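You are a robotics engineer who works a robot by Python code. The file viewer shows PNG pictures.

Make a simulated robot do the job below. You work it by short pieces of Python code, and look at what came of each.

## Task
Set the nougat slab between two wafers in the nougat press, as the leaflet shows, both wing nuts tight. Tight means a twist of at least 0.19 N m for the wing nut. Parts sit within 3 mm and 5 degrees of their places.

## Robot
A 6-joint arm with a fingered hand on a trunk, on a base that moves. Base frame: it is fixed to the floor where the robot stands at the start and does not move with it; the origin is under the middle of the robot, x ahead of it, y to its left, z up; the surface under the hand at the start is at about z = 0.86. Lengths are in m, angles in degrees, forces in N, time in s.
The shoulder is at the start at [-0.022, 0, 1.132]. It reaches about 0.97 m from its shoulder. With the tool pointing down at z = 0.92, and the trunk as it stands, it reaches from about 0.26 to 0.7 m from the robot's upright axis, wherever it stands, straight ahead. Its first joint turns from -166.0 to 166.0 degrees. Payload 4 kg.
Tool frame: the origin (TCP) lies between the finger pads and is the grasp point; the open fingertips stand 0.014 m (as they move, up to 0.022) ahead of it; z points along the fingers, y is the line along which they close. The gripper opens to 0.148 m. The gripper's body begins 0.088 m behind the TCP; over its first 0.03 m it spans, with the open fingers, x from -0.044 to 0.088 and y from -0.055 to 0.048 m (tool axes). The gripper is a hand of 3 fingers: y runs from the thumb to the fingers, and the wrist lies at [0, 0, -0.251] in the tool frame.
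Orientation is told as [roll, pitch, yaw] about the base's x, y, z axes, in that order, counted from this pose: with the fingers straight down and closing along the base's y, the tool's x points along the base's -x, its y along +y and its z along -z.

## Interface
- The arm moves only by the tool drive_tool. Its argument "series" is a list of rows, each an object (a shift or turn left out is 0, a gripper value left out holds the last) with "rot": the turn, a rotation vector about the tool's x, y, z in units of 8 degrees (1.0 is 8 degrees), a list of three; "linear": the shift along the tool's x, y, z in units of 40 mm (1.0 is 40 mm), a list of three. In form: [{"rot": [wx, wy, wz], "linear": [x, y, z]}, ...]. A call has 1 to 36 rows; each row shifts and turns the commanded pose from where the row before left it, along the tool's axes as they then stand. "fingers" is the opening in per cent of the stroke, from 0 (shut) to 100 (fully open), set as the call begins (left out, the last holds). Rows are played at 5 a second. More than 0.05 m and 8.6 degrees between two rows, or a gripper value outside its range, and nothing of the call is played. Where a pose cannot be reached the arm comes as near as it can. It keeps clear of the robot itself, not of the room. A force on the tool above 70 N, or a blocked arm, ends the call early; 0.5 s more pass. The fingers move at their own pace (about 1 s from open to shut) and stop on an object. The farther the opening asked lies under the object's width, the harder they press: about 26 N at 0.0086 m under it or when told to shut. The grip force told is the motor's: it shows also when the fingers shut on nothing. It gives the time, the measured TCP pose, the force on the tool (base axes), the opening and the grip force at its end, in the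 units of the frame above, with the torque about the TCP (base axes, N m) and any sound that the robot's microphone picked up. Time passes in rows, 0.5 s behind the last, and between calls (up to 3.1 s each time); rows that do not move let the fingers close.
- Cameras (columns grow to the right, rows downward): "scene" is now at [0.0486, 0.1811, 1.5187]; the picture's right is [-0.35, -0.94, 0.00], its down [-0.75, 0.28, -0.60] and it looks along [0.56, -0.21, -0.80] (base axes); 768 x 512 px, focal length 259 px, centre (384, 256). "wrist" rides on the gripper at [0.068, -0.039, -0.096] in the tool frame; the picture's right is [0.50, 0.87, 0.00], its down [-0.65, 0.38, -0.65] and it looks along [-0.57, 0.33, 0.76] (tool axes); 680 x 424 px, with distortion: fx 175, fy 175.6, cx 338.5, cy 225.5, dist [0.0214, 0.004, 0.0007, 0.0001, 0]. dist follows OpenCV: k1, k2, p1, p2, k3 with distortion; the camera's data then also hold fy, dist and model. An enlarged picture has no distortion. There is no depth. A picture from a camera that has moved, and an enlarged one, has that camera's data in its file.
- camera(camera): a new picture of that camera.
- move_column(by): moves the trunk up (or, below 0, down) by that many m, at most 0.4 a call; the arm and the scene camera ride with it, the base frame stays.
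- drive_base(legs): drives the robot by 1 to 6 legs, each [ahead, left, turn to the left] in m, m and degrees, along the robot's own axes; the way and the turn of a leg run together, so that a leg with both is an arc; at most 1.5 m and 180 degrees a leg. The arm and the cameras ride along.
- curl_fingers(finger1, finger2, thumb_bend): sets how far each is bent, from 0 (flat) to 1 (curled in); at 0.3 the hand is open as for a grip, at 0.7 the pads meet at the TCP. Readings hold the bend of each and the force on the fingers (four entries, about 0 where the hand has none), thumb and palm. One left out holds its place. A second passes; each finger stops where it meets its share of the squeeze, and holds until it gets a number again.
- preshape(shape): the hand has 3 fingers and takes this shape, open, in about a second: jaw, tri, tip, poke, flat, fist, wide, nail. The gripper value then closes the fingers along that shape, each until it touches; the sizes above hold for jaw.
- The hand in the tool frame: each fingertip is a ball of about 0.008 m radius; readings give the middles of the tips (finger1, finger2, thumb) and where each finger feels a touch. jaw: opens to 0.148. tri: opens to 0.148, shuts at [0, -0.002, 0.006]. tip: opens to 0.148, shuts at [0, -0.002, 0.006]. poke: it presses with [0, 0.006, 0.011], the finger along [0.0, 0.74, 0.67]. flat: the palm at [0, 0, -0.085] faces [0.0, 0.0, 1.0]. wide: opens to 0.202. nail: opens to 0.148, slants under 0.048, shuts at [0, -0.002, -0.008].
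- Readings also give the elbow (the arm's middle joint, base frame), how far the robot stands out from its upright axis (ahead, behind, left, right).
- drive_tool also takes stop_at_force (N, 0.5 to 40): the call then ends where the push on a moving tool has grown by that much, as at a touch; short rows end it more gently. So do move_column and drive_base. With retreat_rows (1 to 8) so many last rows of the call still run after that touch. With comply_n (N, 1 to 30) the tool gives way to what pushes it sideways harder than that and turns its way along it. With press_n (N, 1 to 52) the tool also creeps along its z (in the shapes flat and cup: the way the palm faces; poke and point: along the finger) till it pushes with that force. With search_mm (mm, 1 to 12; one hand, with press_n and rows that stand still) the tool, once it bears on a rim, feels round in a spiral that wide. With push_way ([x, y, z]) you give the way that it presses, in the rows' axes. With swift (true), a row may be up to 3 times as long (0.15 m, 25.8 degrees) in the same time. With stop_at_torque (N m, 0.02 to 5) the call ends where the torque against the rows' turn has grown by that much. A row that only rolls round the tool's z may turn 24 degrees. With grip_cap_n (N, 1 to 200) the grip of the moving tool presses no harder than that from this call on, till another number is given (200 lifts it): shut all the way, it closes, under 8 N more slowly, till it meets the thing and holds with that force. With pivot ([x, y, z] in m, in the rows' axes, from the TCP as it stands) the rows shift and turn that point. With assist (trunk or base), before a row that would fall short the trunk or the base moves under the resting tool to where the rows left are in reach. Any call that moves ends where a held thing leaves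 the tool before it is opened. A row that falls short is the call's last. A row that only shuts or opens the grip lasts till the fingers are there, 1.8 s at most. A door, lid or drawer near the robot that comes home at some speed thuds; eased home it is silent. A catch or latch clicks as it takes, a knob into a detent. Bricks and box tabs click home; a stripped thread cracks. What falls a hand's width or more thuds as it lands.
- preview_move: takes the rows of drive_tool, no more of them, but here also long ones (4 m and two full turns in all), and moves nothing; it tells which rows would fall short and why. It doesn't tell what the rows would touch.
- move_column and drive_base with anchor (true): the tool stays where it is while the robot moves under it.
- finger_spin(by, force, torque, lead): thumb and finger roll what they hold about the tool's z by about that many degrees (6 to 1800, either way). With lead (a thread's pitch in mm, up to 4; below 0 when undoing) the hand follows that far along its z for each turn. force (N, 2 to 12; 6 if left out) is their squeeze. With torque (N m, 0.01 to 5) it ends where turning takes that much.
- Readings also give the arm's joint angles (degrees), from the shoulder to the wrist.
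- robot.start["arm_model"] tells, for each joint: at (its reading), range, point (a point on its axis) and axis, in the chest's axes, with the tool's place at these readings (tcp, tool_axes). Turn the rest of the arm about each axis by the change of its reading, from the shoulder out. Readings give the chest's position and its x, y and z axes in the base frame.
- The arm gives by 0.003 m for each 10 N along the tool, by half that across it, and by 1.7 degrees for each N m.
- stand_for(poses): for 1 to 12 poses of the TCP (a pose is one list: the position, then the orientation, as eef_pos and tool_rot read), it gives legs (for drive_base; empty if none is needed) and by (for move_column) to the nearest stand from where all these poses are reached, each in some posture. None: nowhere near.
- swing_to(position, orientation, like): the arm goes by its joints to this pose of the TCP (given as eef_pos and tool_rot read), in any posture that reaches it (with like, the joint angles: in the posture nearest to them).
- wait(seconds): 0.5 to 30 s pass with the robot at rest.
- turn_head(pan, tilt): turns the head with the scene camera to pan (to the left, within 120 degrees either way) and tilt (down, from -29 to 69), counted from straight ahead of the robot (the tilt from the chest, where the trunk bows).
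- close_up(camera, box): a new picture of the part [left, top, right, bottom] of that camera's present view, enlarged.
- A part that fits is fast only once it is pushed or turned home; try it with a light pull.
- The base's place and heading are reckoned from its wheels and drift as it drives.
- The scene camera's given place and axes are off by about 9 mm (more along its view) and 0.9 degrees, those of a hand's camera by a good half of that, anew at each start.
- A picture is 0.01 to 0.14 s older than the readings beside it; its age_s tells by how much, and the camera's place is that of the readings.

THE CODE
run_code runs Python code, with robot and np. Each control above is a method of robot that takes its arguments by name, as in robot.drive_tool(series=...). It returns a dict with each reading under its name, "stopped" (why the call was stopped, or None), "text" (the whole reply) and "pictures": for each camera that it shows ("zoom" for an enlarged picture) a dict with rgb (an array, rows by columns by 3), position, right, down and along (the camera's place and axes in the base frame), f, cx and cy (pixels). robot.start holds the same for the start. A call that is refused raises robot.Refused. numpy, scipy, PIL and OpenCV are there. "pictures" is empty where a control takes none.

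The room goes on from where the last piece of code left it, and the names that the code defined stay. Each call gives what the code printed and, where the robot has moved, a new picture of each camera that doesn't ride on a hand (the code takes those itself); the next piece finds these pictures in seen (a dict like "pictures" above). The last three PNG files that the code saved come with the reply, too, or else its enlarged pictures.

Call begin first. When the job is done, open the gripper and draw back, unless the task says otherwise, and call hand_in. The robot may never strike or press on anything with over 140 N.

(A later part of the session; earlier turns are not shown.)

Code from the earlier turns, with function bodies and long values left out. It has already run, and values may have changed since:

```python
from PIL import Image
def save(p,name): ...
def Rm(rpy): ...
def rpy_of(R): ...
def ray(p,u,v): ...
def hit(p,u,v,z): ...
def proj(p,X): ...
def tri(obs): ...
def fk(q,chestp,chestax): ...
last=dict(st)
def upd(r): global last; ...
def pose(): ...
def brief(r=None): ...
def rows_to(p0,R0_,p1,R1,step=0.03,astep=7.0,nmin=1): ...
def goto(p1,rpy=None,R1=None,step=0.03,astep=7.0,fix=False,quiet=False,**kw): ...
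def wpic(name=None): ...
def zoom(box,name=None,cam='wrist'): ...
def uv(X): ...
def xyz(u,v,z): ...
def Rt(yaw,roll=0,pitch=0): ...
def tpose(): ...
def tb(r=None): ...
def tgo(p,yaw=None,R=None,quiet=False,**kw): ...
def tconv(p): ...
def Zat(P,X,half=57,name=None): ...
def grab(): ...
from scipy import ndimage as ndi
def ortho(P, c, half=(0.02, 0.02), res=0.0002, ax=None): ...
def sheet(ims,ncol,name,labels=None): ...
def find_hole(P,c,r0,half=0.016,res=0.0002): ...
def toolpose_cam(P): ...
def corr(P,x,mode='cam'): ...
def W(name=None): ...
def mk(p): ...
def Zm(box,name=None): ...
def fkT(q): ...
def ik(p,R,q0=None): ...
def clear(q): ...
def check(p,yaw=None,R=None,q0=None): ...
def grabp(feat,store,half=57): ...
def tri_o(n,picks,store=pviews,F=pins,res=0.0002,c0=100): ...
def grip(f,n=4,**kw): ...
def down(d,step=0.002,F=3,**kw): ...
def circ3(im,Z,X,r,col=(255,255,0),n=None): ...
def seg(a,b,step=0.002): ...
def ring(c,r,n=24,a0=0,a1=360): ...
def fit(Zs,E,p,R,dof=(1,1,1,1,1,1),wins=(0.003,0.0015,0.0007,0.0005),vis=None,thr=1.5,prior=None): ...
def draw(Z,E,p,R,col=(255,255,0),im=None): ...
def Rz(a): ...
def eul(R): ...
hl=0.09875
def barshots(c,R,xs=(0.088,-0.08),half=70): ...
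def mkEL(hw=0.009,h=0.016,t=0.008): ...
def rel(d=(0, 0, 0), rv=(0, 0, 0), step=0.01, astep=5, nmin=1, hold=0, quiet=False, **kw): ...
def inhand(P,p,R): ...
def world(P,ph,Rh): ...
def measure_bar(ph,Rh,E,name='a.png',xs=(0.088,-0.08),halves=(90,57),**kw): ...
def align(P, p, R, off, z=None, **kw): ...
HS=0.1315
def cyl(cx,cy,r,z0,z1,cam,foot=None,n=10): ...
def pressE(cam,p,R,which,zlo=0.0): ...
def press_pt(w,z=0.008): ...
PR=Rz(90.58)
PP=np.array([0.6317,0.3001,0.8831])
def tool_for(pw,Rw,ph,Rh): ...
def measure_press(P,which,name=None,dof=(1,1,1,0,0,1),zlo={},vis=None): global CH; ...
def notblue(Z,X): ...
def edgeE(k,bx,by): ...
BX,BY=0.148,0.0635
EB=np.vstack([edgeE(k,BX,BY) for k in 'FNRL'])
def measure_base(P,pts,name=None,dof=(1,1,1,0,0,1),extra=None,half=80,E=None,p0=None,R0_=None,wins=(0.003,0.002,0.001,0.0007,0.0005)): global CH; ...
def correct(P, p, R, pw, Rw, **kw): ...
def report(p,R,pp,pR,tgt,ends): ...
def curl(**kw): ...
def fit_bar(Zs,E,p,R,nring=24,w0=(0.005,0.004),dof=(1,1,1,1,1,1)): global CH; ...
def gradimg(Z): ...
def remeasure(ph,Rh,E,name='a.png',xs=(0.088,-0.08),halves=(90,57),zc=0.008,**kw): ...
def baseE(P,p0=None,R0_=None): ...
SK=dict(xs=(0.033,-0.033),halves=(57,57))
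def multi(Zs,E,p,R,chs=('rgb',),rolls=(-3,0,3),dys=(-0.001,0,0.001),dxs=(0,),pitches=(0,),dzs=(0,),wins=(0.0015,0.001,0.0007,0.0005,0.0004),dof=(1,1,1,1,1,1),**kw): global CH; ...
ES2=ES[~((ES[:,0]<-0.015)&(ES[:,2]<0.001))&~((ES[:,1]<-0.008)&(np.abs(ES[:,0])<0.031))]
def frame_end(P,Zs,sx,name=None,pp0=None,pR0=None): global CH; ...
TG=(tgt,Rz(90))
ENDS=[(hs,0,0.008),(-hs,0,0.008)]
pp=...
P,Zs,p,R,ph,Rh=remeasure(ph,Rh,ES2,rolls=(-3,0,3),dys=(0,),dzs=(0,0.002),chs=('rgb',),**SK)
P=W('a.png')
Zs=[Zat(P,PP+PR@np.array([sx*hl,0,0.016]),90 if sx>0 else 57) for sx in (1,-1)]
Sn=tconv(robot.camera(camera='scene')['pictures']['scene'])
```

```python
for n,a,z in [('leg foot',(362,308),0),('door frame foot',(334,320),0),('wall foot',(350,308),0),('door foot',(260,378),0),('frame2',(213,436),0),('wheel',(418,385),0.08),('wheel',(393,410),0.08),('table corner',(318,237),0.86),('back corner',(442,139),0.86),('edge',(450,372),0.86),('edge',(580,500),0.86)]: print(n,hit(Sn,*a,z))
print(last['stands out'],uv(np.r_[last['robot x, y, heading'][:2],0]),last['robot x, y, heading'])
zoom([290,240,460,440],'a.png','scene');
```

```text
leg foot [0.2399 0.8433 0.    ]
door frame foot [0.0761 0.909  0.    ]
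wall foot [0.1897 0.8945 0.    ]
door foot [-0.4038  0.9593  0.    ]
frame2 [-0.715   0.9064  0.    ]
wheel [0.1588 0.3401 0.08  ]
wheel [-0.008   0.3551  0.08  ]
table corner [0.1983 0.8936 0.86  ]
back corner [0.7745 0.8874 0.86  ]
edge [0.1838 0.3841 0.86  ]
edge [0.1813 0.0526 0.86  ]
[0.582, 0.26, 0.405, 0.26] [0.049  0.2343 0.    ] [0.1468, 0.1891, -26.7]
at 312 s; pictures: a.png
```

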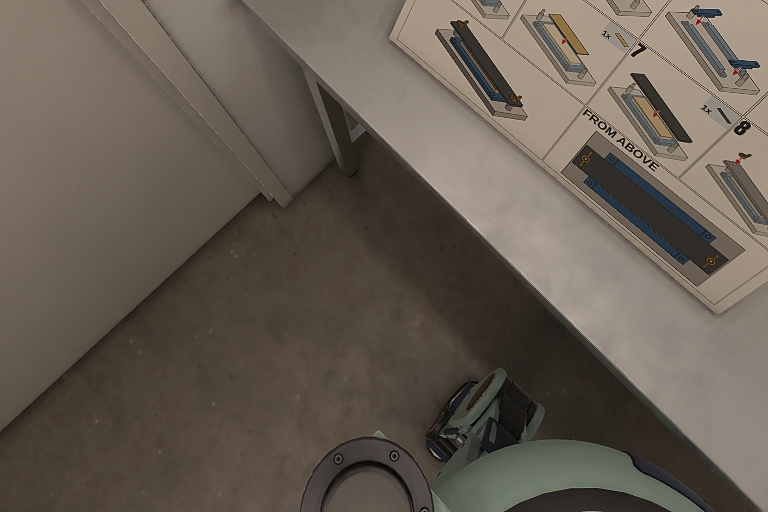

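```python
upd(robot.turn_head(pan=-5,tilt=55));print(last['stands out'])
r=upd(robot.drive_base(legs=[[-0.002,0.265,0]]));tb();print(r['robot x, y, heading'],uv(np.r_[last['robot x, y, heading'][:2],0]),r['stands out'])
for p_,y in [([0.6,0.55,1.0],0),([0.6,0.606,0.885],-90),([0.69,0.62,0.885],-90),([0.52,0.81,0.88],0),([0.63,0.30,0.9],-90),([0.63,0.168,0.93],-90),([0.6,0.68,1.0],-90)]: check(p_,y)
```

```text
[0.582, 0.26, 0.34, 0.26]
t 316.6 uvz [0.5787 0.5629 1.2207] rpy [ -0.1  -0.4 -90.2] F [-0.1  1.1 -0.8] T [-0.05 -0.03  0.02] w 0.1471 ff 0.0 j7 7.8 stop None 
[0.2574, 0.4238, -26.7] [0.0456 0.4937 0.    ] [0.582, 0.26, 0.343, 0.26]
[0.6, 0.55, 1.0] 0 q [ -6.  35.   0.  89.  -0.  52. -84.] err 0.0 {'upper': 0.219, 'fore': 0.128, 'wrist': 0.11, 'cam': 0.064, 'fing': 0.106}
[0.6, 0.606, 0.885] -90 q [-12.  47.  -0.  88.  -1.  41.  12.] err 0.0 {'upper': 0.162, 'fore': 0.059, 'wrist': 0.112, 'cam': 0.15, 'fing': 0.158}
[0.69, 0.62, 0.885] -90 q [-12.  59.  -0.  61.  -1.  56.  11.] err 0.0 {'upper': 0.088, 'fore': 0.065, 'wrist': 0.202, 'cam': 0.229, 'fing': 0.237}
[0.52, 0.81, 0.88] 0 q [-34.  48.  -0.  88.  -4.  41. -54.] err 0.0 {'upper': 0.176, 'fore': 0.016, 'wrist': 0.055, 'cam': 0.06, 'fing': 0.107}
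[0.63, 0.3, 0.9] -90 q [ 18.  52.  -0.  74.   2.  50. -20.] err 0.0 {'upper': 0.139, 'fore': 0.066, 'wrist': 0.135, 'cam': 0.162, 'fing': 0.171}
[0.63, 0.168, 0.93] -90 q [ 29.  59.  -0.  55.   2.  63. -30.] err 0.0 {'upper': 0.111, 'fore': 0.072, 'wrist': 0.182, 'cam': 0.159, 'fing': 0.198}
[0.6, 0.68, 1.0] -90 q [-19.  39.  -0.  82.  -2.  55.  19.] err 0.0 {'upper': 0.207, 'fore': 0.126, 'wrist': 0.113, 'cam': 0.101, 'fing': 0.109}
at 317 s; pictures: scene
```

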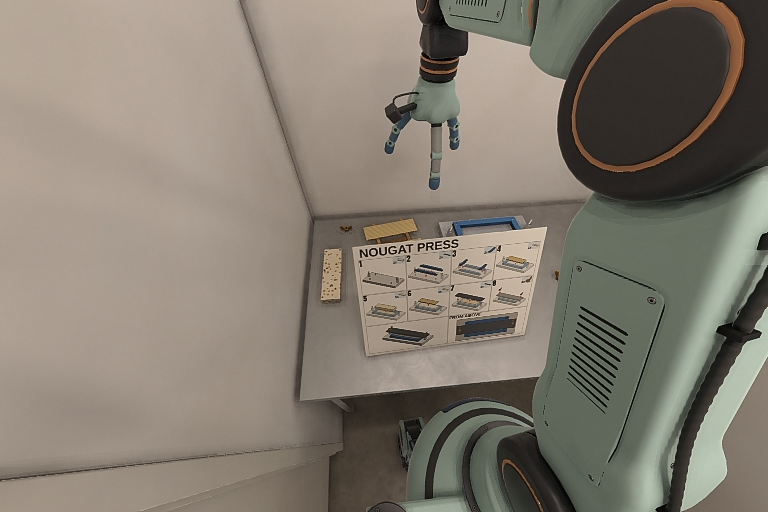

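```python
wf=dict(w1=[0.597,0.606,0.88],w2=[0.686,0.62,0.88],w1a=[0.61,0.52,0.88],w1b=[0.585,0.69,0.88],w2a=[0.70,0.535,0.88],w2b=[0.675,0.705,0.88],nut=[0.71,0.77,0.87],na=[0.6,0.81,0.88],nb=[0.45,0.82,0.88])
wv=[]
tgo([0.63,0.56,1.15],yaw=-90)
tgo([0.63,0.60,0.99],yaw=-90);P,zs=grabp(wf,wv,80);save(P,'a.png')
pp,pR=measure_base(P,[(HS,0,0.01),(0.13,0.06,0),(0.0,BY,0),(0.0,-BY,0),(-0.14,0,0)],None,extra=['sL'],E=EB,wins=(0.008,0.005,0.003,0.002,0.001,0.0005),dof=(1,1,0,0,0,1))
tgo([0.64,0.66,0.99],yaw=0);P,zs=grabp(wf,wv,80);save(P,'b.png')
tgo([0.62,0.70,0.99],yaw=30);P,zs=grabp(wf,wv,80);save(P,'c.png')
```

```text
t 317.8 uvz [0.6278 0.5562 1.1517] rpy [  0.3   0.2 -90.1] F [0.2 0.2 0.5] T [-0.01  0.05  0.  ] w 0.1471 ff 0.2 j7 6.5 stop None 
t 319.5 uvz [0.6306 0.5987 0.9889] rpy [ -0.4  -0.1 -89.9] F [-0.6  0.3  0.6] T [-0.02  0.01  0.01] w 0.1472 ff 0.0 j7 10.6 stop None 
1 ['w1', 'w2', 'w1a', 'w1b', 'w2a', 'w2b']
press [0.6302 0.3005 0.8831] [ 0.   0.  90.5] (938, 0.096, 0.8)
t 323.0 uvz [0.6412 0.6636 0.9895] rpy [0.  0.  0.1] F [ 0.8 -0.1  0.3] T [ 0.02 -0.01  0.02] w 0.1472 ff 0.0 j7 -73.5 stop None 
2 ['w1', 'w2', 'w1a', 'w1b', 'w2a', 'w2b', 'nut', 'na']
t 325.0 uvz [0.6189 0.6997 0.9899] rpy [-0.2  0.  30.3] F [ 0.6 -0.1 -0.2] T [-0.01  0.02 -0.03] w 0.1471 ff 0.0 j7 -99.5 stop None 
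3 ['w1', 'w2', 'w1b', 'w2b', 'nut', 'na', 'nb']
at 326 s; pictures: scene, a.png, b.png, c.png
```

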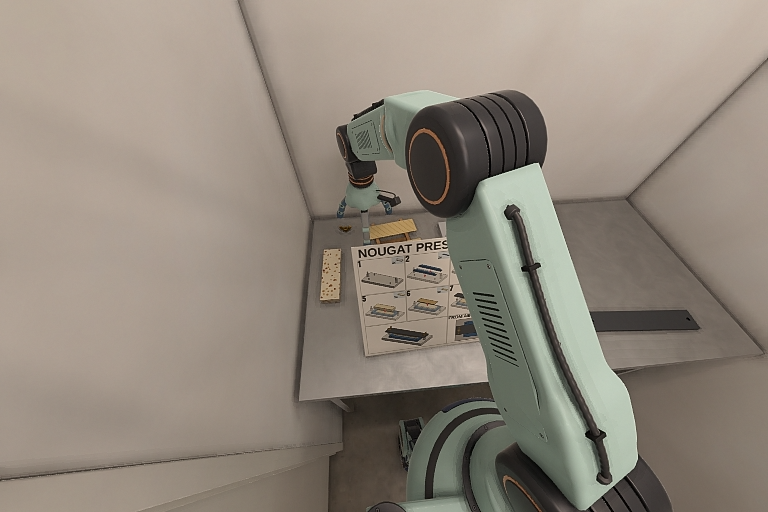

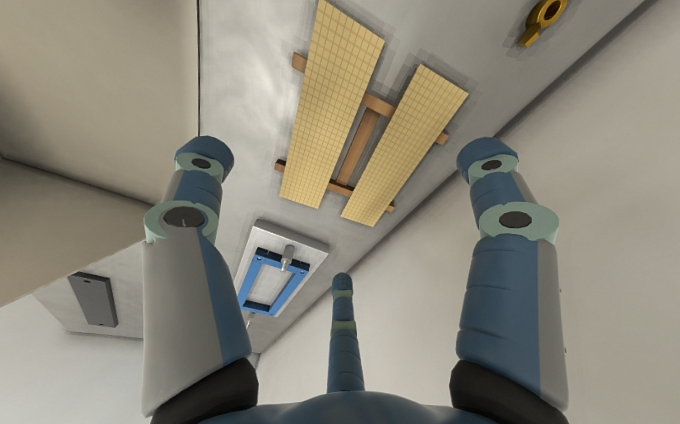

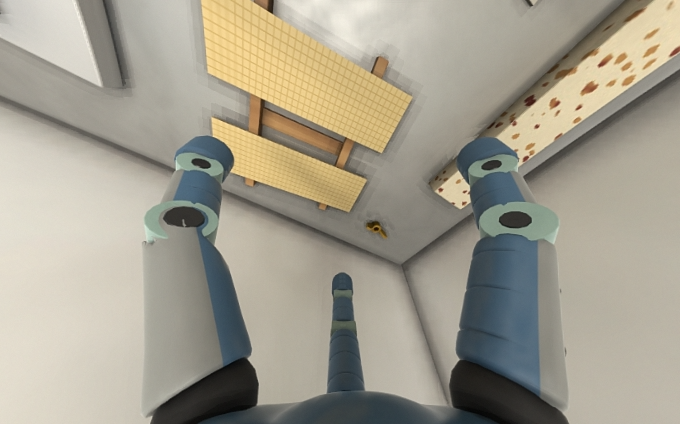

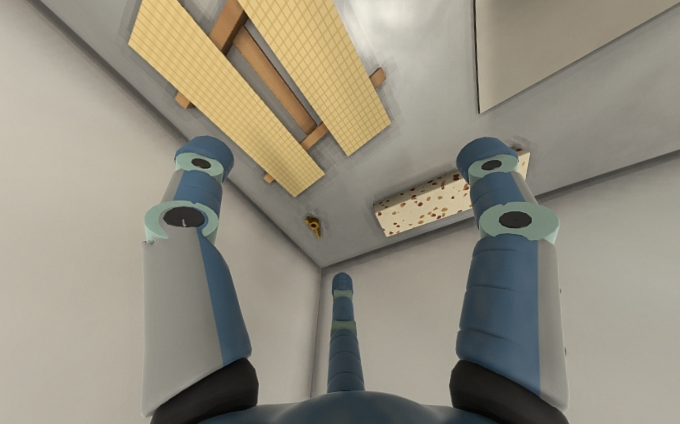

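```python
A,B,C=[w[0] for w in wv]
for n,o in dict(w1_LF=[(A,385,39),(B,385,153),(C,347,156)],w1_LN=[(B,412,96),(C,391,124)],w1_RF=[(A,319,209),(B,206,73)],w2_LN=[(A,421,64),(B,367,179),(C,326,175)],w2_LF=[(A,469,93),(B,350,212),(C,295,197)],w2_RN=[(A,341,216),(B,211,117)],w2_RF=[(A,373,227),(C,128,43)],
   railL_N=[(A,296,53),(B,378,57),(C,379,67)],railL_F=[(A,441,145),(B,325,210),(C,268,183)],railR_F=[(A,391,213),(B,252,187),(C,184,109)],nut=[(A,551,10),(B,374,227),(C,312,224)],noug_topFL=[(B,459,209),(C,386,238)],noug_botFR=[(B,430,183),(C,374,203)]).items():
    X,e=tri(o);print(n,X,np.abs(e).max())
sheet([wv[0][1]['w1b']['rgb'],wv[0][1]['w1a']['rgb'],wv[1][1]['w2b']['rgb'],wv[2][1]['na']['rgb'],wv[2][1]['nut']['rgb'],wv[2][1]['w1b']['rgb']],2,'a.png')
```

```text
w1_LF [0.6087 0.696  0.8844] 2.2
w1_LN [0.5493 0.7089 0.8157] 0.5
w1_RF [0.6375 0.5188 0.8718] 0.7
w2_LN [0.6437 0.7013 0.8806] 2.1
w2_LF [0.6959 0.7085 0.8817] 1.1
w2_RN [0.6704 0.5267 0.8757] 0.6
w2_RF [0.7185 0.5391 0.8849] 1.1
railL_N [0.5427 0.6507 0.8174] 2.7
railL_F [0.6877 0.6667 0.9186] 2.1
railR_F [0.7008 0.5881 0.9168] 2.6
nut [0.725  0.7814 0.8436] 0.7
noug_topFL [0.6312 0.9294 0.7959] 0.8
noug_botFR [0.6071 0.7673 0.8852] 0.4
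at 326 s; pictures: a.png
```

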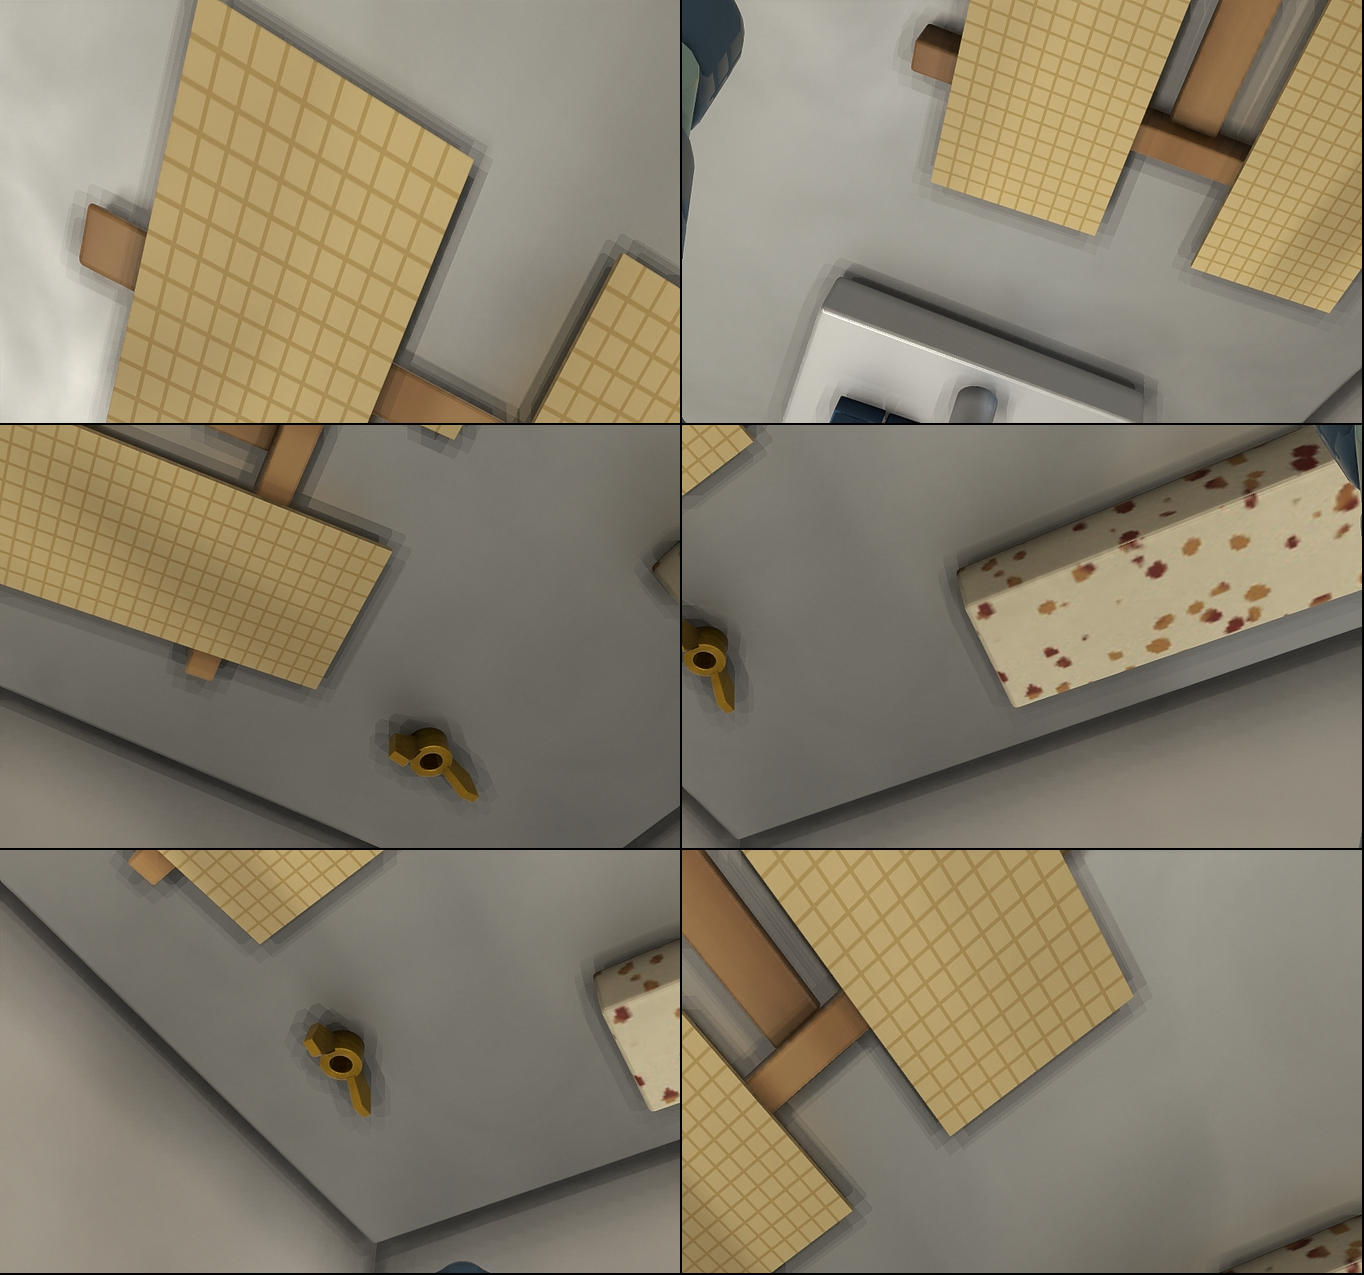

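```python
tgo([0.61,0.50,0.97],yaw=10);P,zs=grabp(wf,wv,80)
tgo([0.62,0.71,0.96],yaw=-130);P,zs=grabp(wf,wv,80)
tgo([0.62,0.62,0.96],yaw=-200);P,zs=grabp(wf,wv,80)
ims=[ortho(P,[0.63,0.65,0.88],(0.22,0.13),0.0007)[0] for P,_ in wv]
sheet(ims,2,'a.png',[str(i)+str(P['position'].round(3)) for i,(P,_) in enumerate(wv)])
```

```text
t 327.5 uvz [0.6078 0.4997 0.9707] rpy [-0.1  0.1 10.2] F [-0.2  0.1  0.2] T [-0.01 -0.02  0.03] w 0.1472 ff 0.0 j7 -99.5 stop None 
4 ['w1', 'w2', 'w1a', 'w1b', 'w2a', 'w2b', 'nut', 'na', 'nb']
t 332.7 uvz [0.6226 0.71   0.9605] rpy [   0.1   -0.2 -130.4] F [ 0.3 -0.2 -0.5] T [-0.   -0.04  0.01] w 0.1472 ff 0.2 j7 62.0 stop None 
5 ['w1', 'w2', 'w1a', 'w1b', 'w2a', 'w2b', 'nut', 'na', 'nb']
t 335.9 uvz [0.6201 0.6211 0.9583] rpy [ -0.2   0.2 160. ] F [-0.3  0.6  0. ] T [-0.01 -0.02  0.01] w 0.1472 ff 0.0 j7 123.0 stop None 
6 ['w1', 'w2', 'w1a', 'w1b', 'w2a', 'w2b', 'na', 'nb']
at 337 s; pictures: scene, a.png
```

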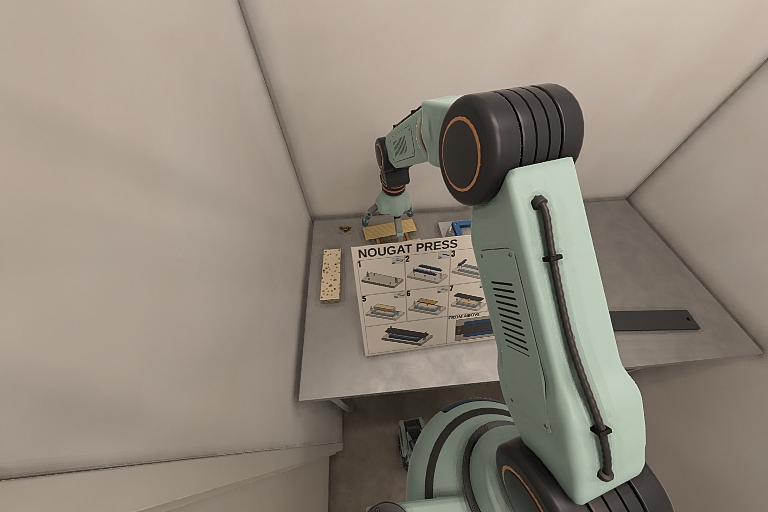

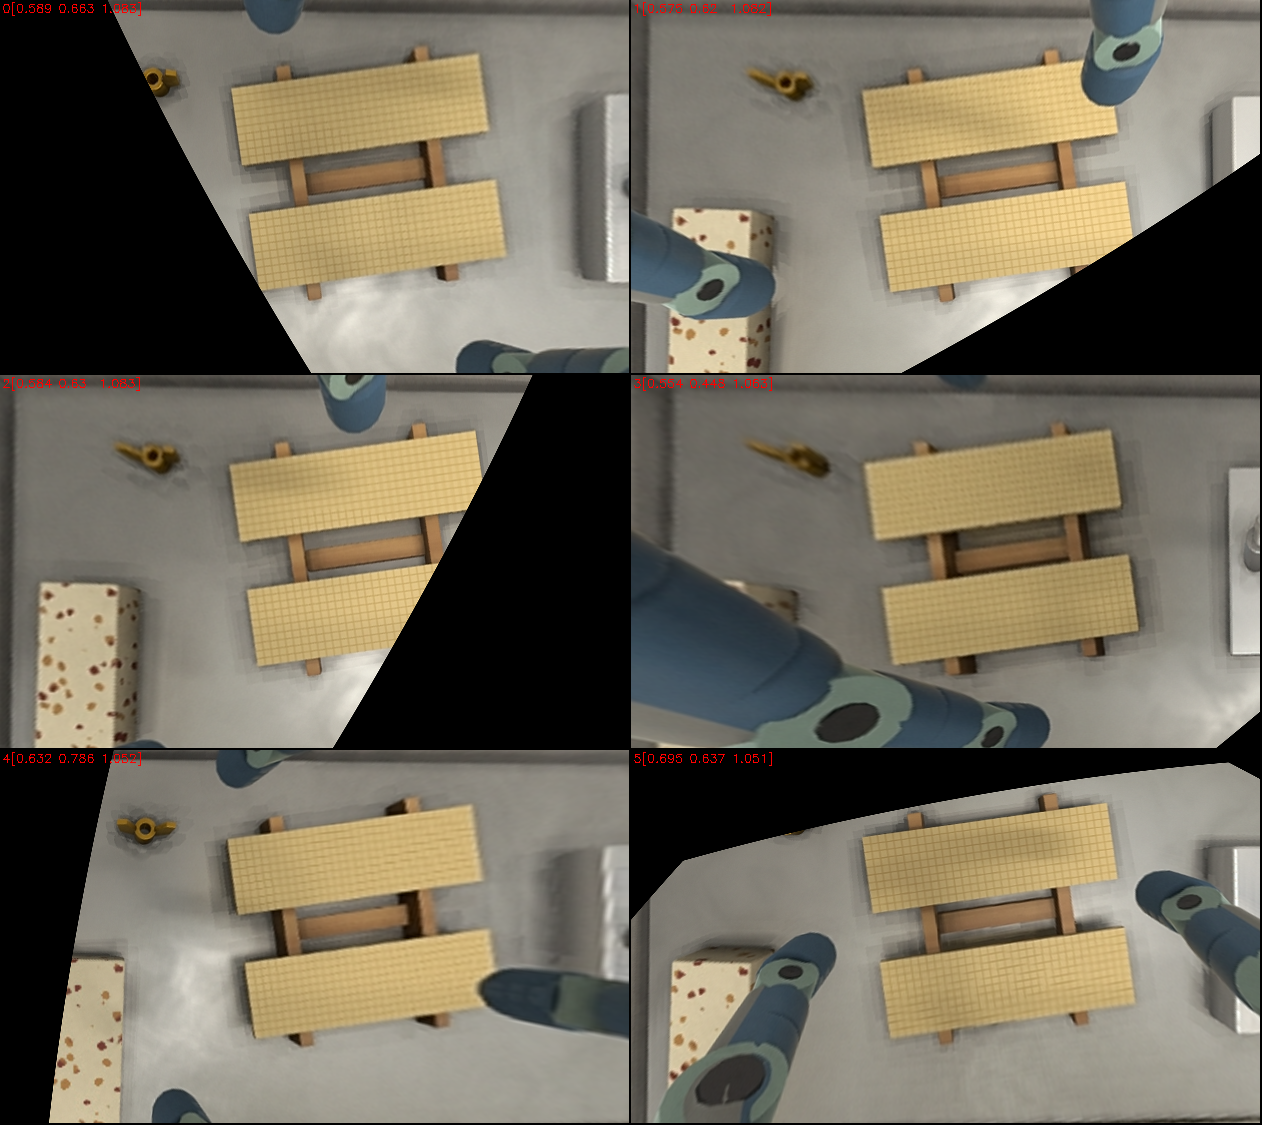

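```python
def rectE(a,b,z=0,step=0.002): return np.vstack([seg((-a,-b,z),(a,-b,z),step),seg((-a,b,z),(a,b,z),step),seg((a,-b,z),(a,b,z),step/2),seg((-a,-b,z),(-a,b,z),step/2)])
def boxsil(cam,p,R,a,b,h,step=0.002):
    # box with origin at top centre; silhouette edges
    c=R.T@(cam-p);z=lambda out:-h if out else 0
    return np.vstack([seg((-a,-b,z(c[1]<-b)),(a,-b,z(c[1]<-b)),step),seg((-a,b,z(c[1]>b)),(a,b,z(c[1]>b)),step),seg((a,-b,z(c[0]>a)),(a,b,z(c[0]>a)),step/2),seg((-a,-b,z(c[0]<-a)),(-a,b,z(c[0]<-a)),step/2)])
def px2(x,y): return np.array([0.63-(y-186)*0.0007,0.65-(x-314)*0.0007,0.878])
W1p=px2(378,235);W2p=px2(360,110);WR=Rz(97.6)
CH='yellow'
for i,(P,zs) in enumerate(wv):
    for nm,wp in (('w1',W1p),('w2',W2p)):
        Zs=[Z for n,Z in zs.items() if n[0]=='w']
        E=rectE(0.0875,0.027)
        p,R,q=fit(Zs,E,wp,WR,dof=(1,1,0,0,0,1),wins=(0.003,0.002),vis=notblue,thr=3)
        p,R,q=fit(Zs,E,p,R,dof=(1,1,1,0,0,1),wins=(0.002,0.001,0.0006),vis=notblue,thr=3);print(i,nm,p,eul(R),q)
Z=wv[4][1]['w1b'];Z2=wv[3][1]['w1']
sheet([Z['rgb'],Z2['rgb'],wv[3][1]['w1a']['rgb'],wv[5][1]['w1']['rgb']],2,'a.png')
```

```text
0 w1 [0.5959 0.6058 0.8794] [ 0.    0.   97.92] (514, 0.081, 0.79)
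0 w2 [0.6832 0.618  0.8795] [ 0.    0.   98.04] (508, 0.079, 0.77)
1 w1 [0.5951 0.6063 0.8781] [ 0.    0.   98.02] (334, 0.059, 0.81)
1 w2 [0.6807 0.6169 0.8822] [ 0.    0.   97.98] (468, 0.064, 0.94)
2 w1 [0.5955 0.6067 0.8799] [ 0.    0.   97.99] (250, 0.038, 1.0)
2 w2 [0.6817 0.618  0.8821] [ 0.    0.   97.87] (314, 0.044, 0.94)
3 w1 [0.5965 0.6051 0.8789] [ 0.    0.   97.94] (869, 0.095, 0.81)
3 w2 [0.684  0.6172 0.879 ] [ 0.    0.   97.97] (990, 0.136, 0.83)
4 w1 [0.5966 0.6078 0.8783] [ 0.    0.   97.99] (806, 0.096, 0.85)
4 w2 [0.6841 0.6197 0.8775] [ 0.    0.   98.02] (830, 0.114, 0.95)
5 w1 [0.5968 0.6064 0.8782] [ 0.    0.   98.07] (516, 0.109, 0.97)
5 w2 [0.6848 0.6188 0.8782] [ 0.    0.   98.09] (336, 0.122, 0.9)
at 337 s; pictures: a.png
```

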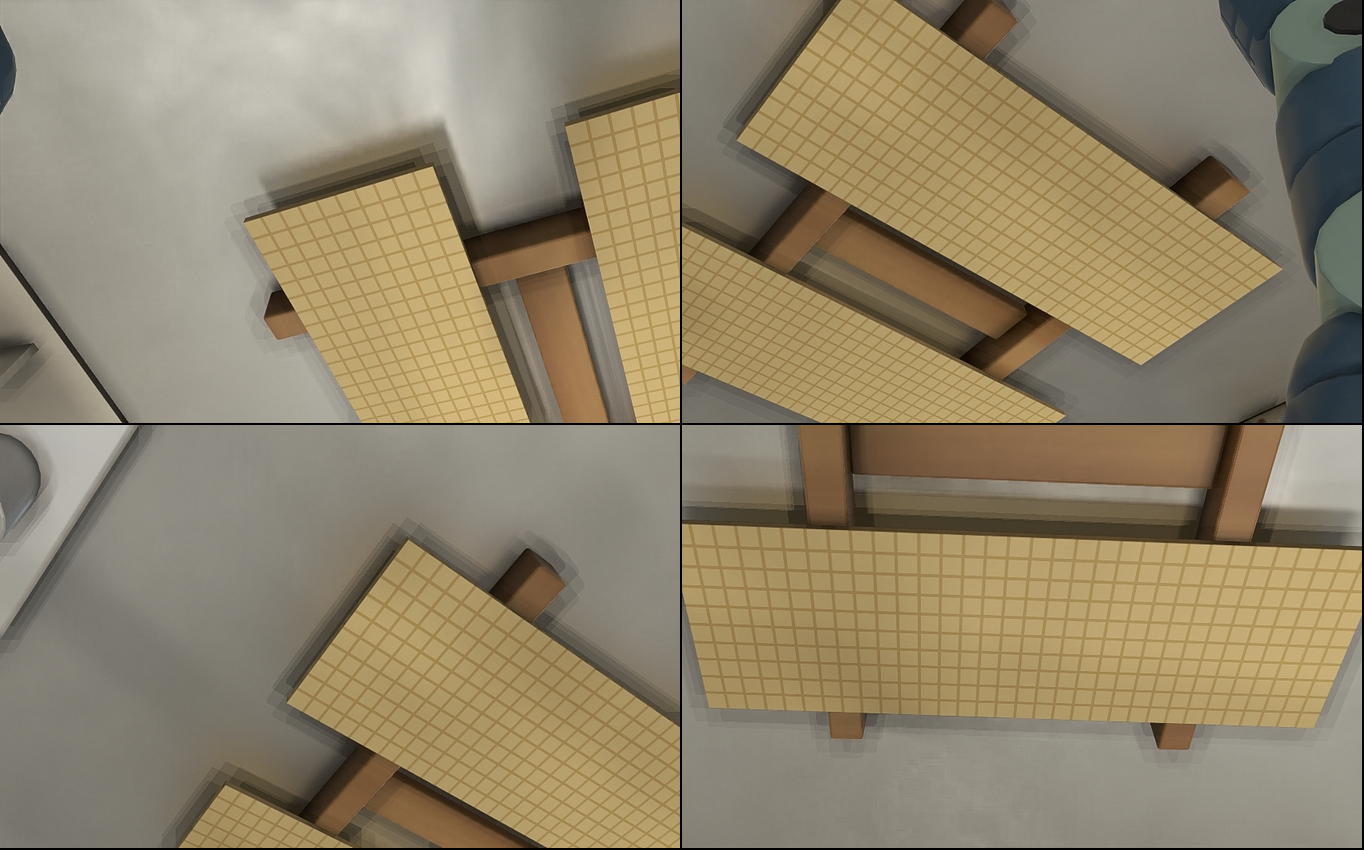

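```python
W1p=np.array([0.5962,0.6063,0.8783]);W2p=np.array([0.684,0.6184,0.8783]);WR=Rz(98)
ex,ey=WR[:,0],WR[:,1];ez=np.array([0,0,1.])
def grid(im,res,step=0.005):
    im=im.copy();h,w=im.shape[:2];n=int(round(step/res))
    for x in range((w//2)%n,w,n): im[::3,x]=(255,0,0) if x!=w//2 else (0,255,0)
    for y in range((h//2)%n,h,n): im[y,::3]=(255,0,0) if y!=h//2 else (0,255,0)
    return im
ims=[]
# left end face of wafer 1 from view 4; near face from view 3; far face from view 5
ims.append(grid(ortho(wv[4][1]['w1b'],W1p+ex*0.0875,(0.032,0.012),0.0001,(ey,-ez))[0],0.0001))
ims.append(grid(ortho(wv[5][1]['w1'],W1p-ey*0.027+ex*0.045,(0.032,0.022),0.0001,(ex,-ez))[0],0.0001))
mid=(W1p+W2p)/2
# inner face of the right rail from view 4, of the left rail from view 3
ims.append(grid(ortho(wv[4][1]['w2'],mid-ex*0.0435,(0.032,0.022),0.0001,(ey,-ez))[0],0.0001))
ims.append(grid(ortho(wv[3][1]['w2'],mid+ex*0.0435,(0.032,0.022),0.0001,(ey,-ez))[0],0.0001))
sheet(ims,2,'a.png')
Image.fromarray(grid(ortho(wv[5][0],mid-[0,0,0.002],(0.1,0.09),0.00025,(-ex,ey))[0],0.00025,0.01)).save('b.png')
```

```text
at 337 s; pictures: a.png, b.png
```

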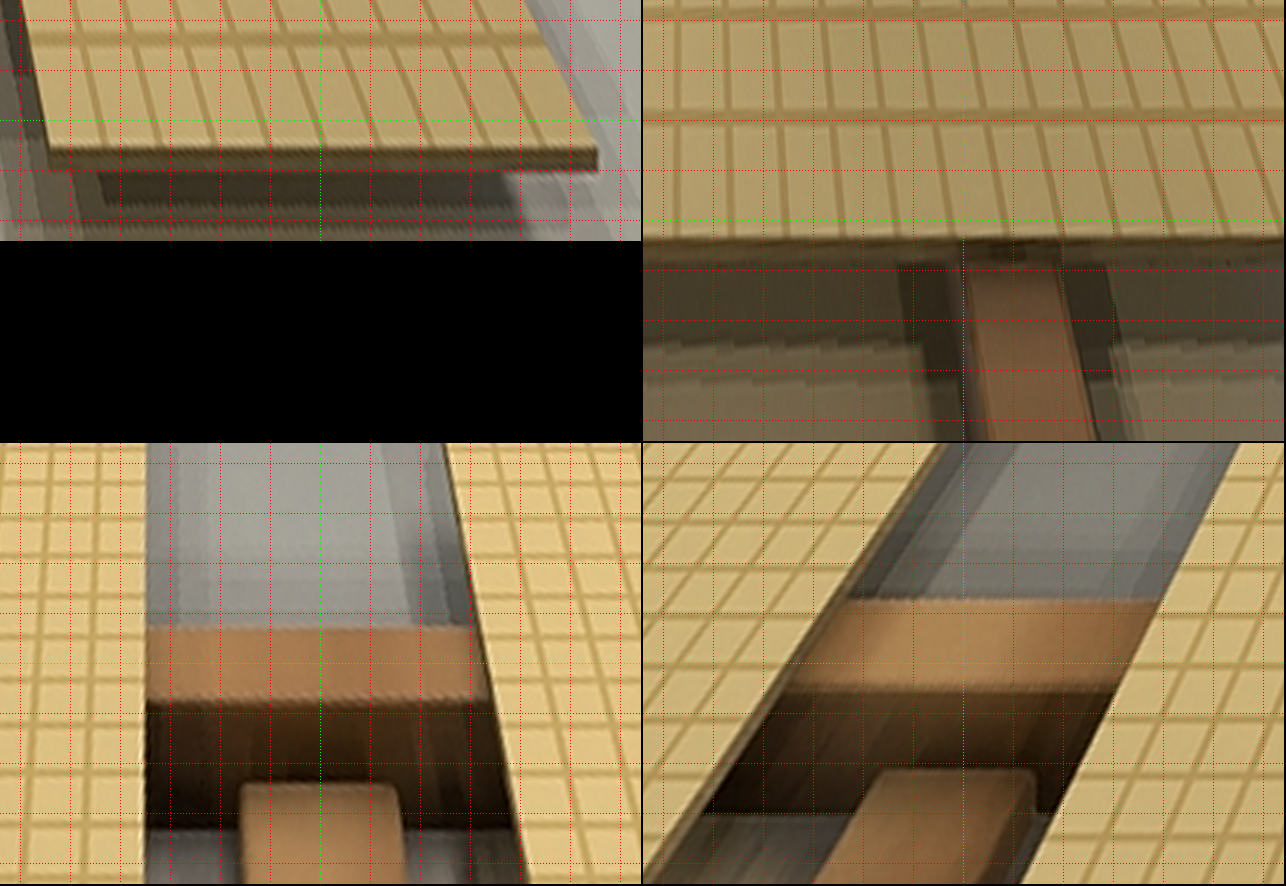

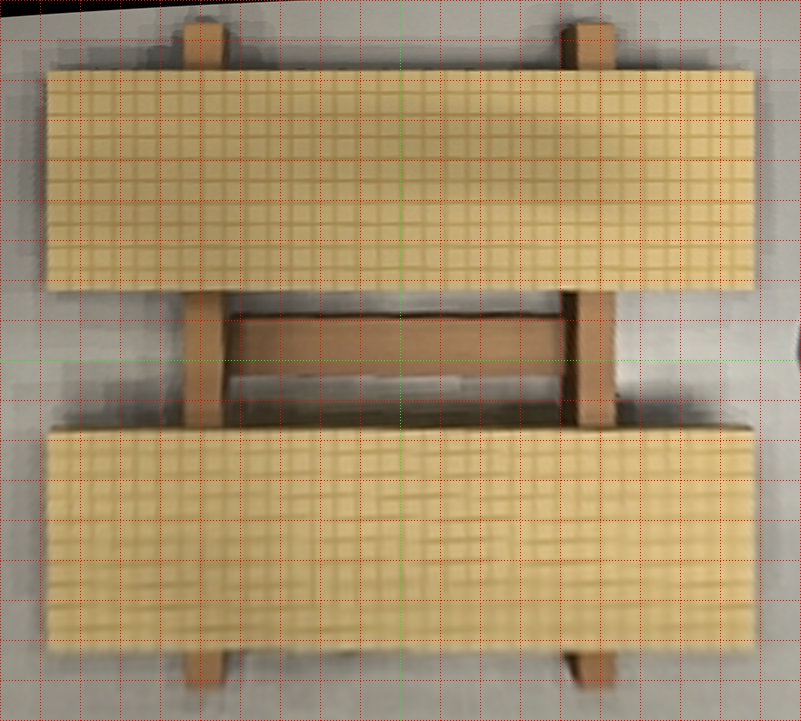

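```python
WA,WB,WT=0.08825,0.02735,0.0024
EW=rectE(WA,WB)
def nofinger(Z,X):
    if '_nf' not in Z:
        f=Z['rgb'].astype(np.float32);y=(f[...,0]-f[...,2])>35
        Z['_nf']=ndi.binary_dilation(ndi.binary_opening(y,iterations=2),iterations=25)
    a=proj(Z,X);H,Wd=Z['_nf'].shape
    return Z['_nf'][np.clip(a[:,1],0,H-1).astype(int),np.clip(a[:,0],0,Wd-1).astype(int)]
def measure_rect(ph,Rh,E,name='a.png',dof=(1,1,1,1,1,1),w0=(0.004,0.003),boxes=None,ch='yellow',thr=4,vis=nofinger):
    global CH
    P=W();p,R=world(P,ph,Rh)
    Zs=[Zat(P,p+R@np.array(x),h) for x,h in (boxes or [((0.07,0.018,0),100),((0.07,-0.018,0),100),((0.02,0.02,0),80),((-0.065,0,0),57)])]
    CH=ch;p0=p.copy();pri=lambda pp,RR:(pp-p0)*1000*0.03
    Ef=(lambda p,R:E(P['position'],p,R)) if callable(E) else (lambda p,R:E)
    if w0: p,R,q=fit(Zs,Ef(p,R),p,R,dof=(1,1,0,0,0,1),wins=w0,vis=vis,thr=thr,prior=pri)
    p,R,q=fit(Zs,Ef(p,R),p,R,dof=dof,wins=(0.002,0.0015,0.001,0.0006,0.0005),vis=vis,thr=thr,prior=pri);ph,Rh=inhand(P,p,R)
    print('world',p,eul(R),q,'hand',ph,eul(Rh@np.diag([1,-1,-1])))
    if name: sheet([draw(Z,Ef(p,R),p,R) for Z in Zs],2,name)
    return P,Zs,p,R,ph,Rh
W1p[2]=W2p[2]=0.877
tgo([0.62,0.61,0.96],yaw=-82)
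grip(35,5,grip_cap_n=3);curl(thumb_bend=0.40);curl(thumb_bend=0.40)
tp=W1p+Rt(-82)@np.array([0,0.022,0]);check([tp[0],tp[1],0.883],-82)
tgo([tp[0],tp[1],0.905],yaw=-82,step=0.01);upd(robot.wait(seconds=0.5))
P=W();ph,Rh=inhand(P,W1p,WR)
P,Zs,p,R,ph,Rh=measure_rect(ph,Rh,EW);save(P,'b.png')
```

```text
t 340.3 uvz [0.62   0.6096 0.9588] rpy [  0.1   0.1 -82.1] F [-0.3 -0.5 -0.5] T [ 0.   -0.01  0.  ] w 0.1472 ff 0.1 j7 4.0 stop None 
0.0556 0.0 [0.56, 0.56, 0.51] [0.0, 0.1, 0.0, 0.0, 0.0, 0.0] [[0.0286, 0.0166, 0.0062], [-0.0287, 0.0176, 0.006], [-0.0001, -0.0463, 0.0082]] None
0.0692 0.1 [0.56, 0.56, 0.45] [0.1, 0.0, 0.0, 0.0, 0.1, 0.0] [[0.0286, 0.0166, 0.0062], [-0.0287, 0.0176, 0.006], [0.0001, -0.0625, 0.0068]] None
[np.float64(0.6179858975123145), np.float64(0.6093618082211214), 0.883] -82 q [-12.  49.  -0.  83.  -1.  43.   4.] err 0.0 {'upper': 0.148, 'fore': 0.063, 'wrist': 0.13, 'cam': 0.158, 'fing': 0.175}
t 347.5 uvz [0.6171 0.6087 0.9047] rpy [  0.1   0.1 -82.2] F [ 0.1 -0.4 -0.1] T [-0.04  0.01  0.02] w 0.0729 ff 0.1 j7 4.3 stop None 
world [0.5953 0.605  0.8762] [-0.15 -0.12 98.1 ] (346, 0.033, 1.0) hand [-0.0007 -0.0223  0.029 ] [-0.13  0.17 -0.2 ]
at 348 s; pictures: scene, a.png, b.png
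```

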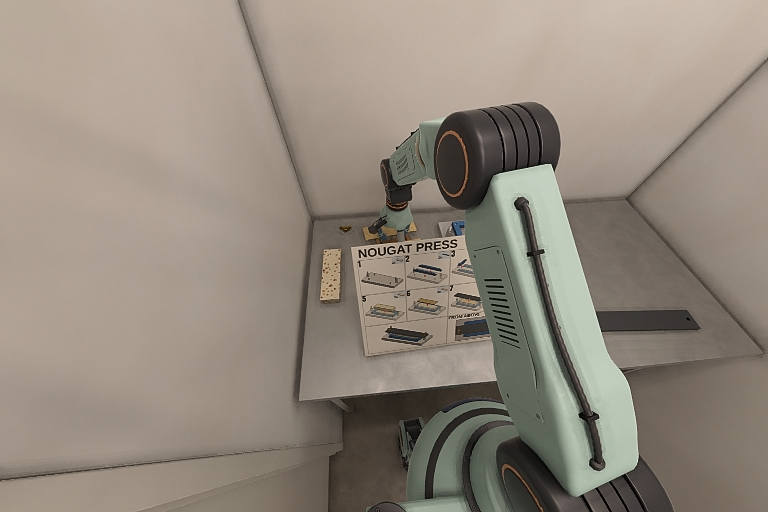

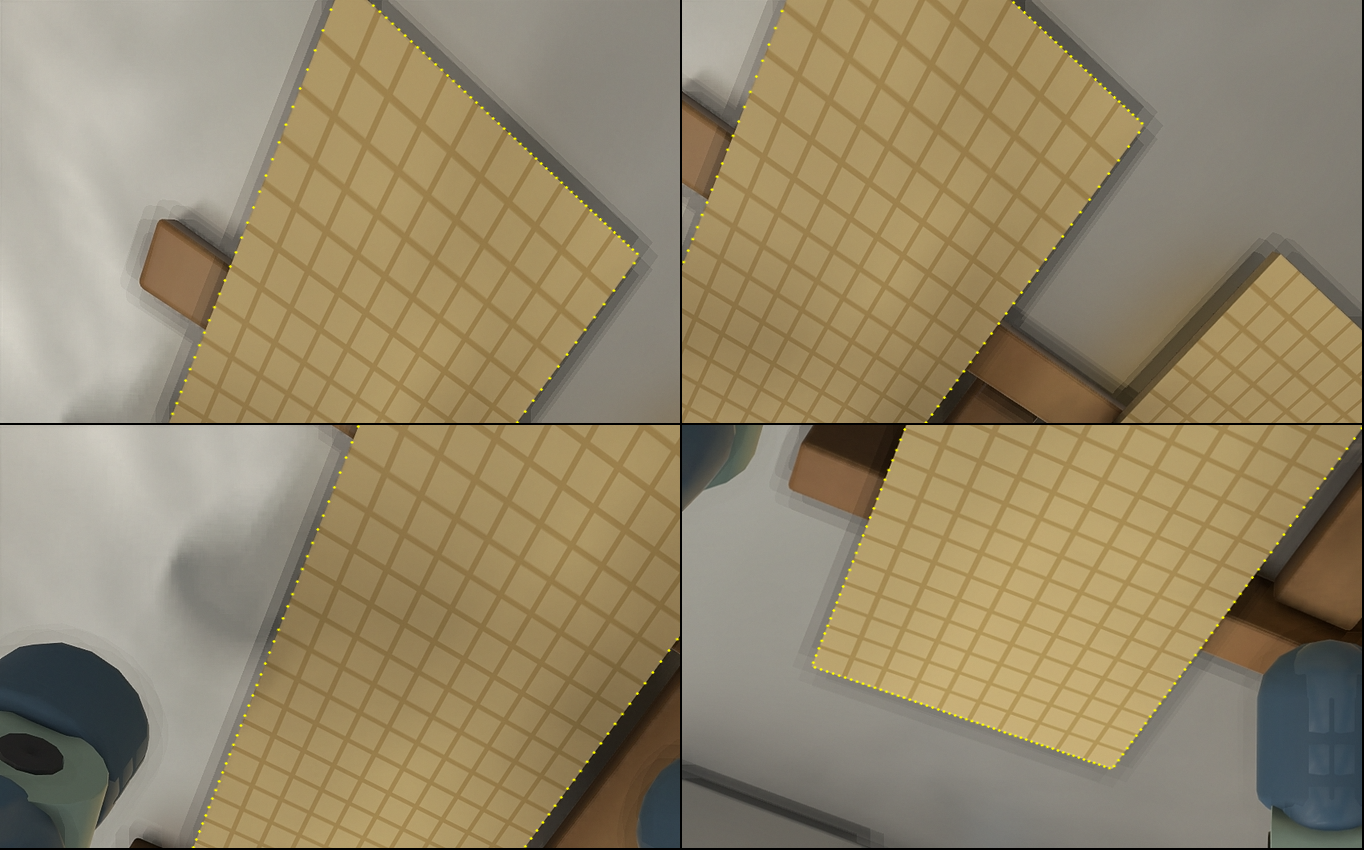

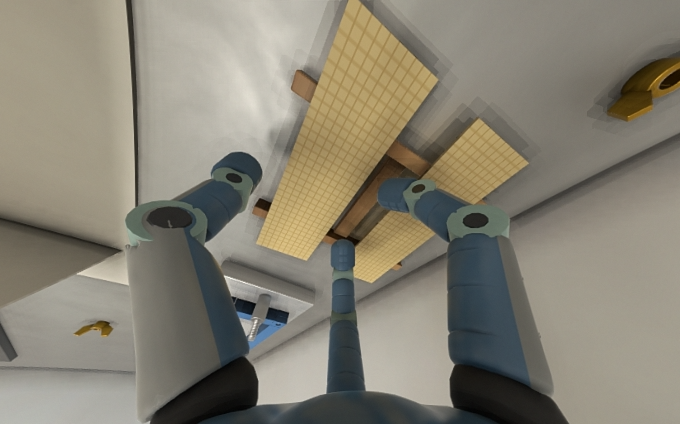

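```python
align(P,p,R,(-0.0005,-0.0225),z=P['cp'][2]-0.010,step=0.005)
r=rel((0,0,-0.0135),step=0.0015,stop_at_force=2.5);print(last['finger forces'],last['fingertips'])
P=W();ph,Rh=inhand(P,p,R)
P,Zs,p,R,ph,Rh=measure_rect(ph,Rh,EW);save(P,'b.png')
```

```text
t 348.9 uvz [0.6173 0.6097 0.8964] rpy [ -0.5   0.1 -81.6] F [-0.1 -0.2 -0.4] T [-0.04  0.    0.01] w 0.0729 ff 0.2 j7 3.6 stop None 
t 351.0 uvz [0.6175 0.6095 0.8838] rpy [ -0.5   0.1 -81.6] F [-0.1 -0.8 -0.2] T [-0.01 -0.    0.  ] w 0.0729 ff 0.1 j7 3.6 stop None 
[0.1, 0.0, 0.0, 0.0, 0.0, 0.1] [[0.0286, 0.0166, 0.0062], [-0.0287, 0.0176, 0.006], [-0.0002, -0.0662, 0.0054]]
world [0.596  0.6055 0.8763] [-0.1  -0.13 98.03] (276, 0.026, 1.0) hand [-0.0007 -0.0222  0.0066] [-0.52  0.04  0.29]
at 351 s; pictures: scene, a.png, b.png
```

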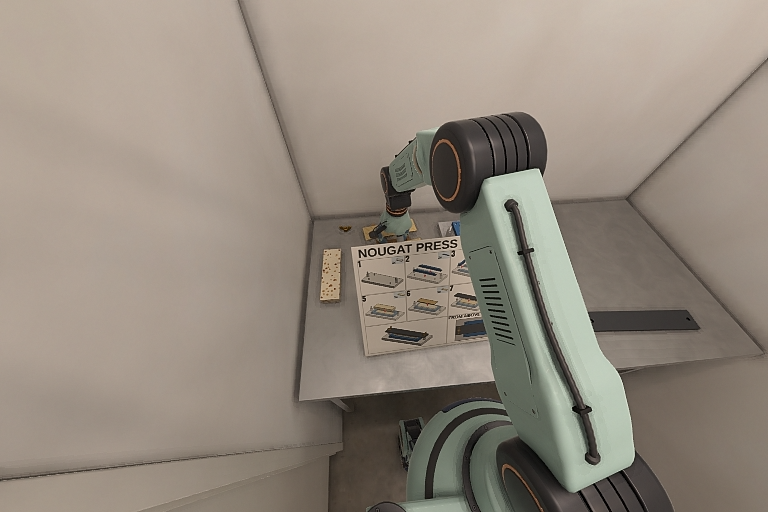

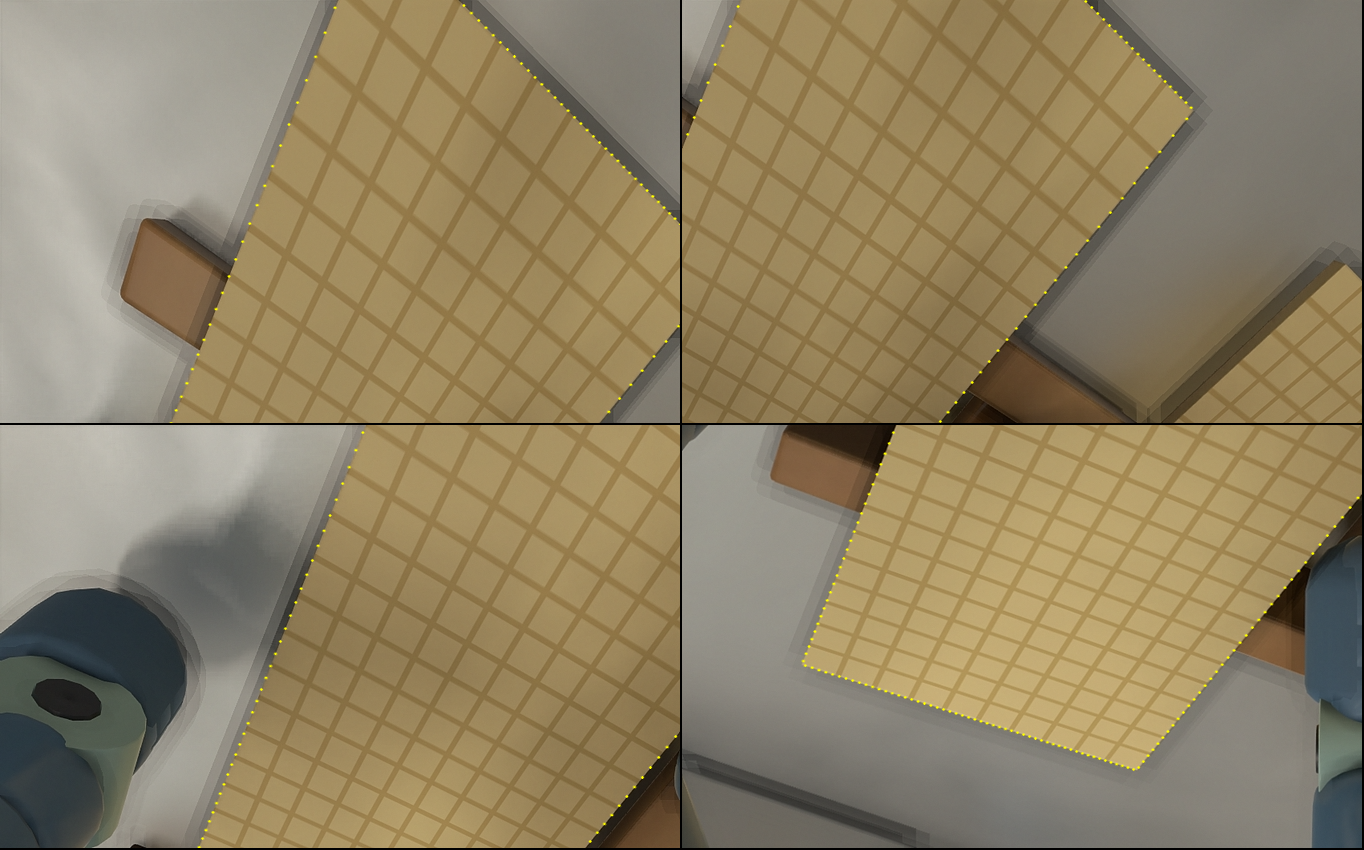

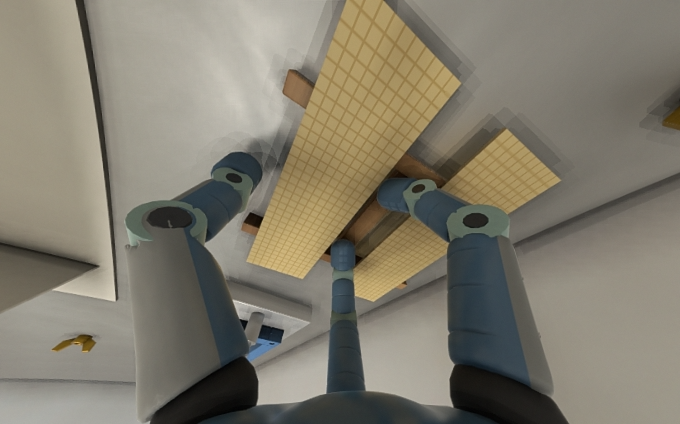

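```python
align(P,p,R,(-0.0005,-0.0188),z=P['cp'][2]-0.002,step=0.0015,stop_at_force=2.5);print(last['finger forces'])
P=W();ph,Rh=inhand(P,p,R)
P,Zs,p,R,ph,Rh=measure_rect(ph,Rh,EW,None)
curl(thumb_bend=0.44);curl(thumb_bend=0.455)
```

```text
t 352.0 uvz [0.6142 0.6091 0.8817] rpy [  0.    0.  -82.1] F [ 0.2 -0.4 -0.5] T [-0.02 -0.01 -0.02] w 0.0729 ff 0.2 j7 4.3 stop None 
[0.0, 0.1, 0.0, 0.0, 0.0, 0.1]
world [0.5953 0.6056 0.8763] [-0.11 -0.12 98.  ] (281, 0.018, 0.99) hand [-0.0005 -0.0193  0.0052] [-0.03  0.16 -0.19]
0.066 0.1 [0.56, 0.56, 0.45] [0.0, 0.1, 0.0, 0.1, 0.0, 0.0] [[0.0286, 0.0166, 0.0062], [-0.0287, 0.0176, 0.006], [-0.0005, -0.0585, 0.0071]] None
0.0634 0.1 [0.56, 0.56, 0.45] [0.0, 0.1, 0.0, 0.1, 0.0, 0.1] [[0.0286, 0.0166, 0.0062], [-0.0287, 0.0176, 0.006], [0.0001, -0.0557, 0.0072]] None
at 354 s; pictures: scene, 726_zoom.png, 727_zoom.png, 728_zoom.png
```

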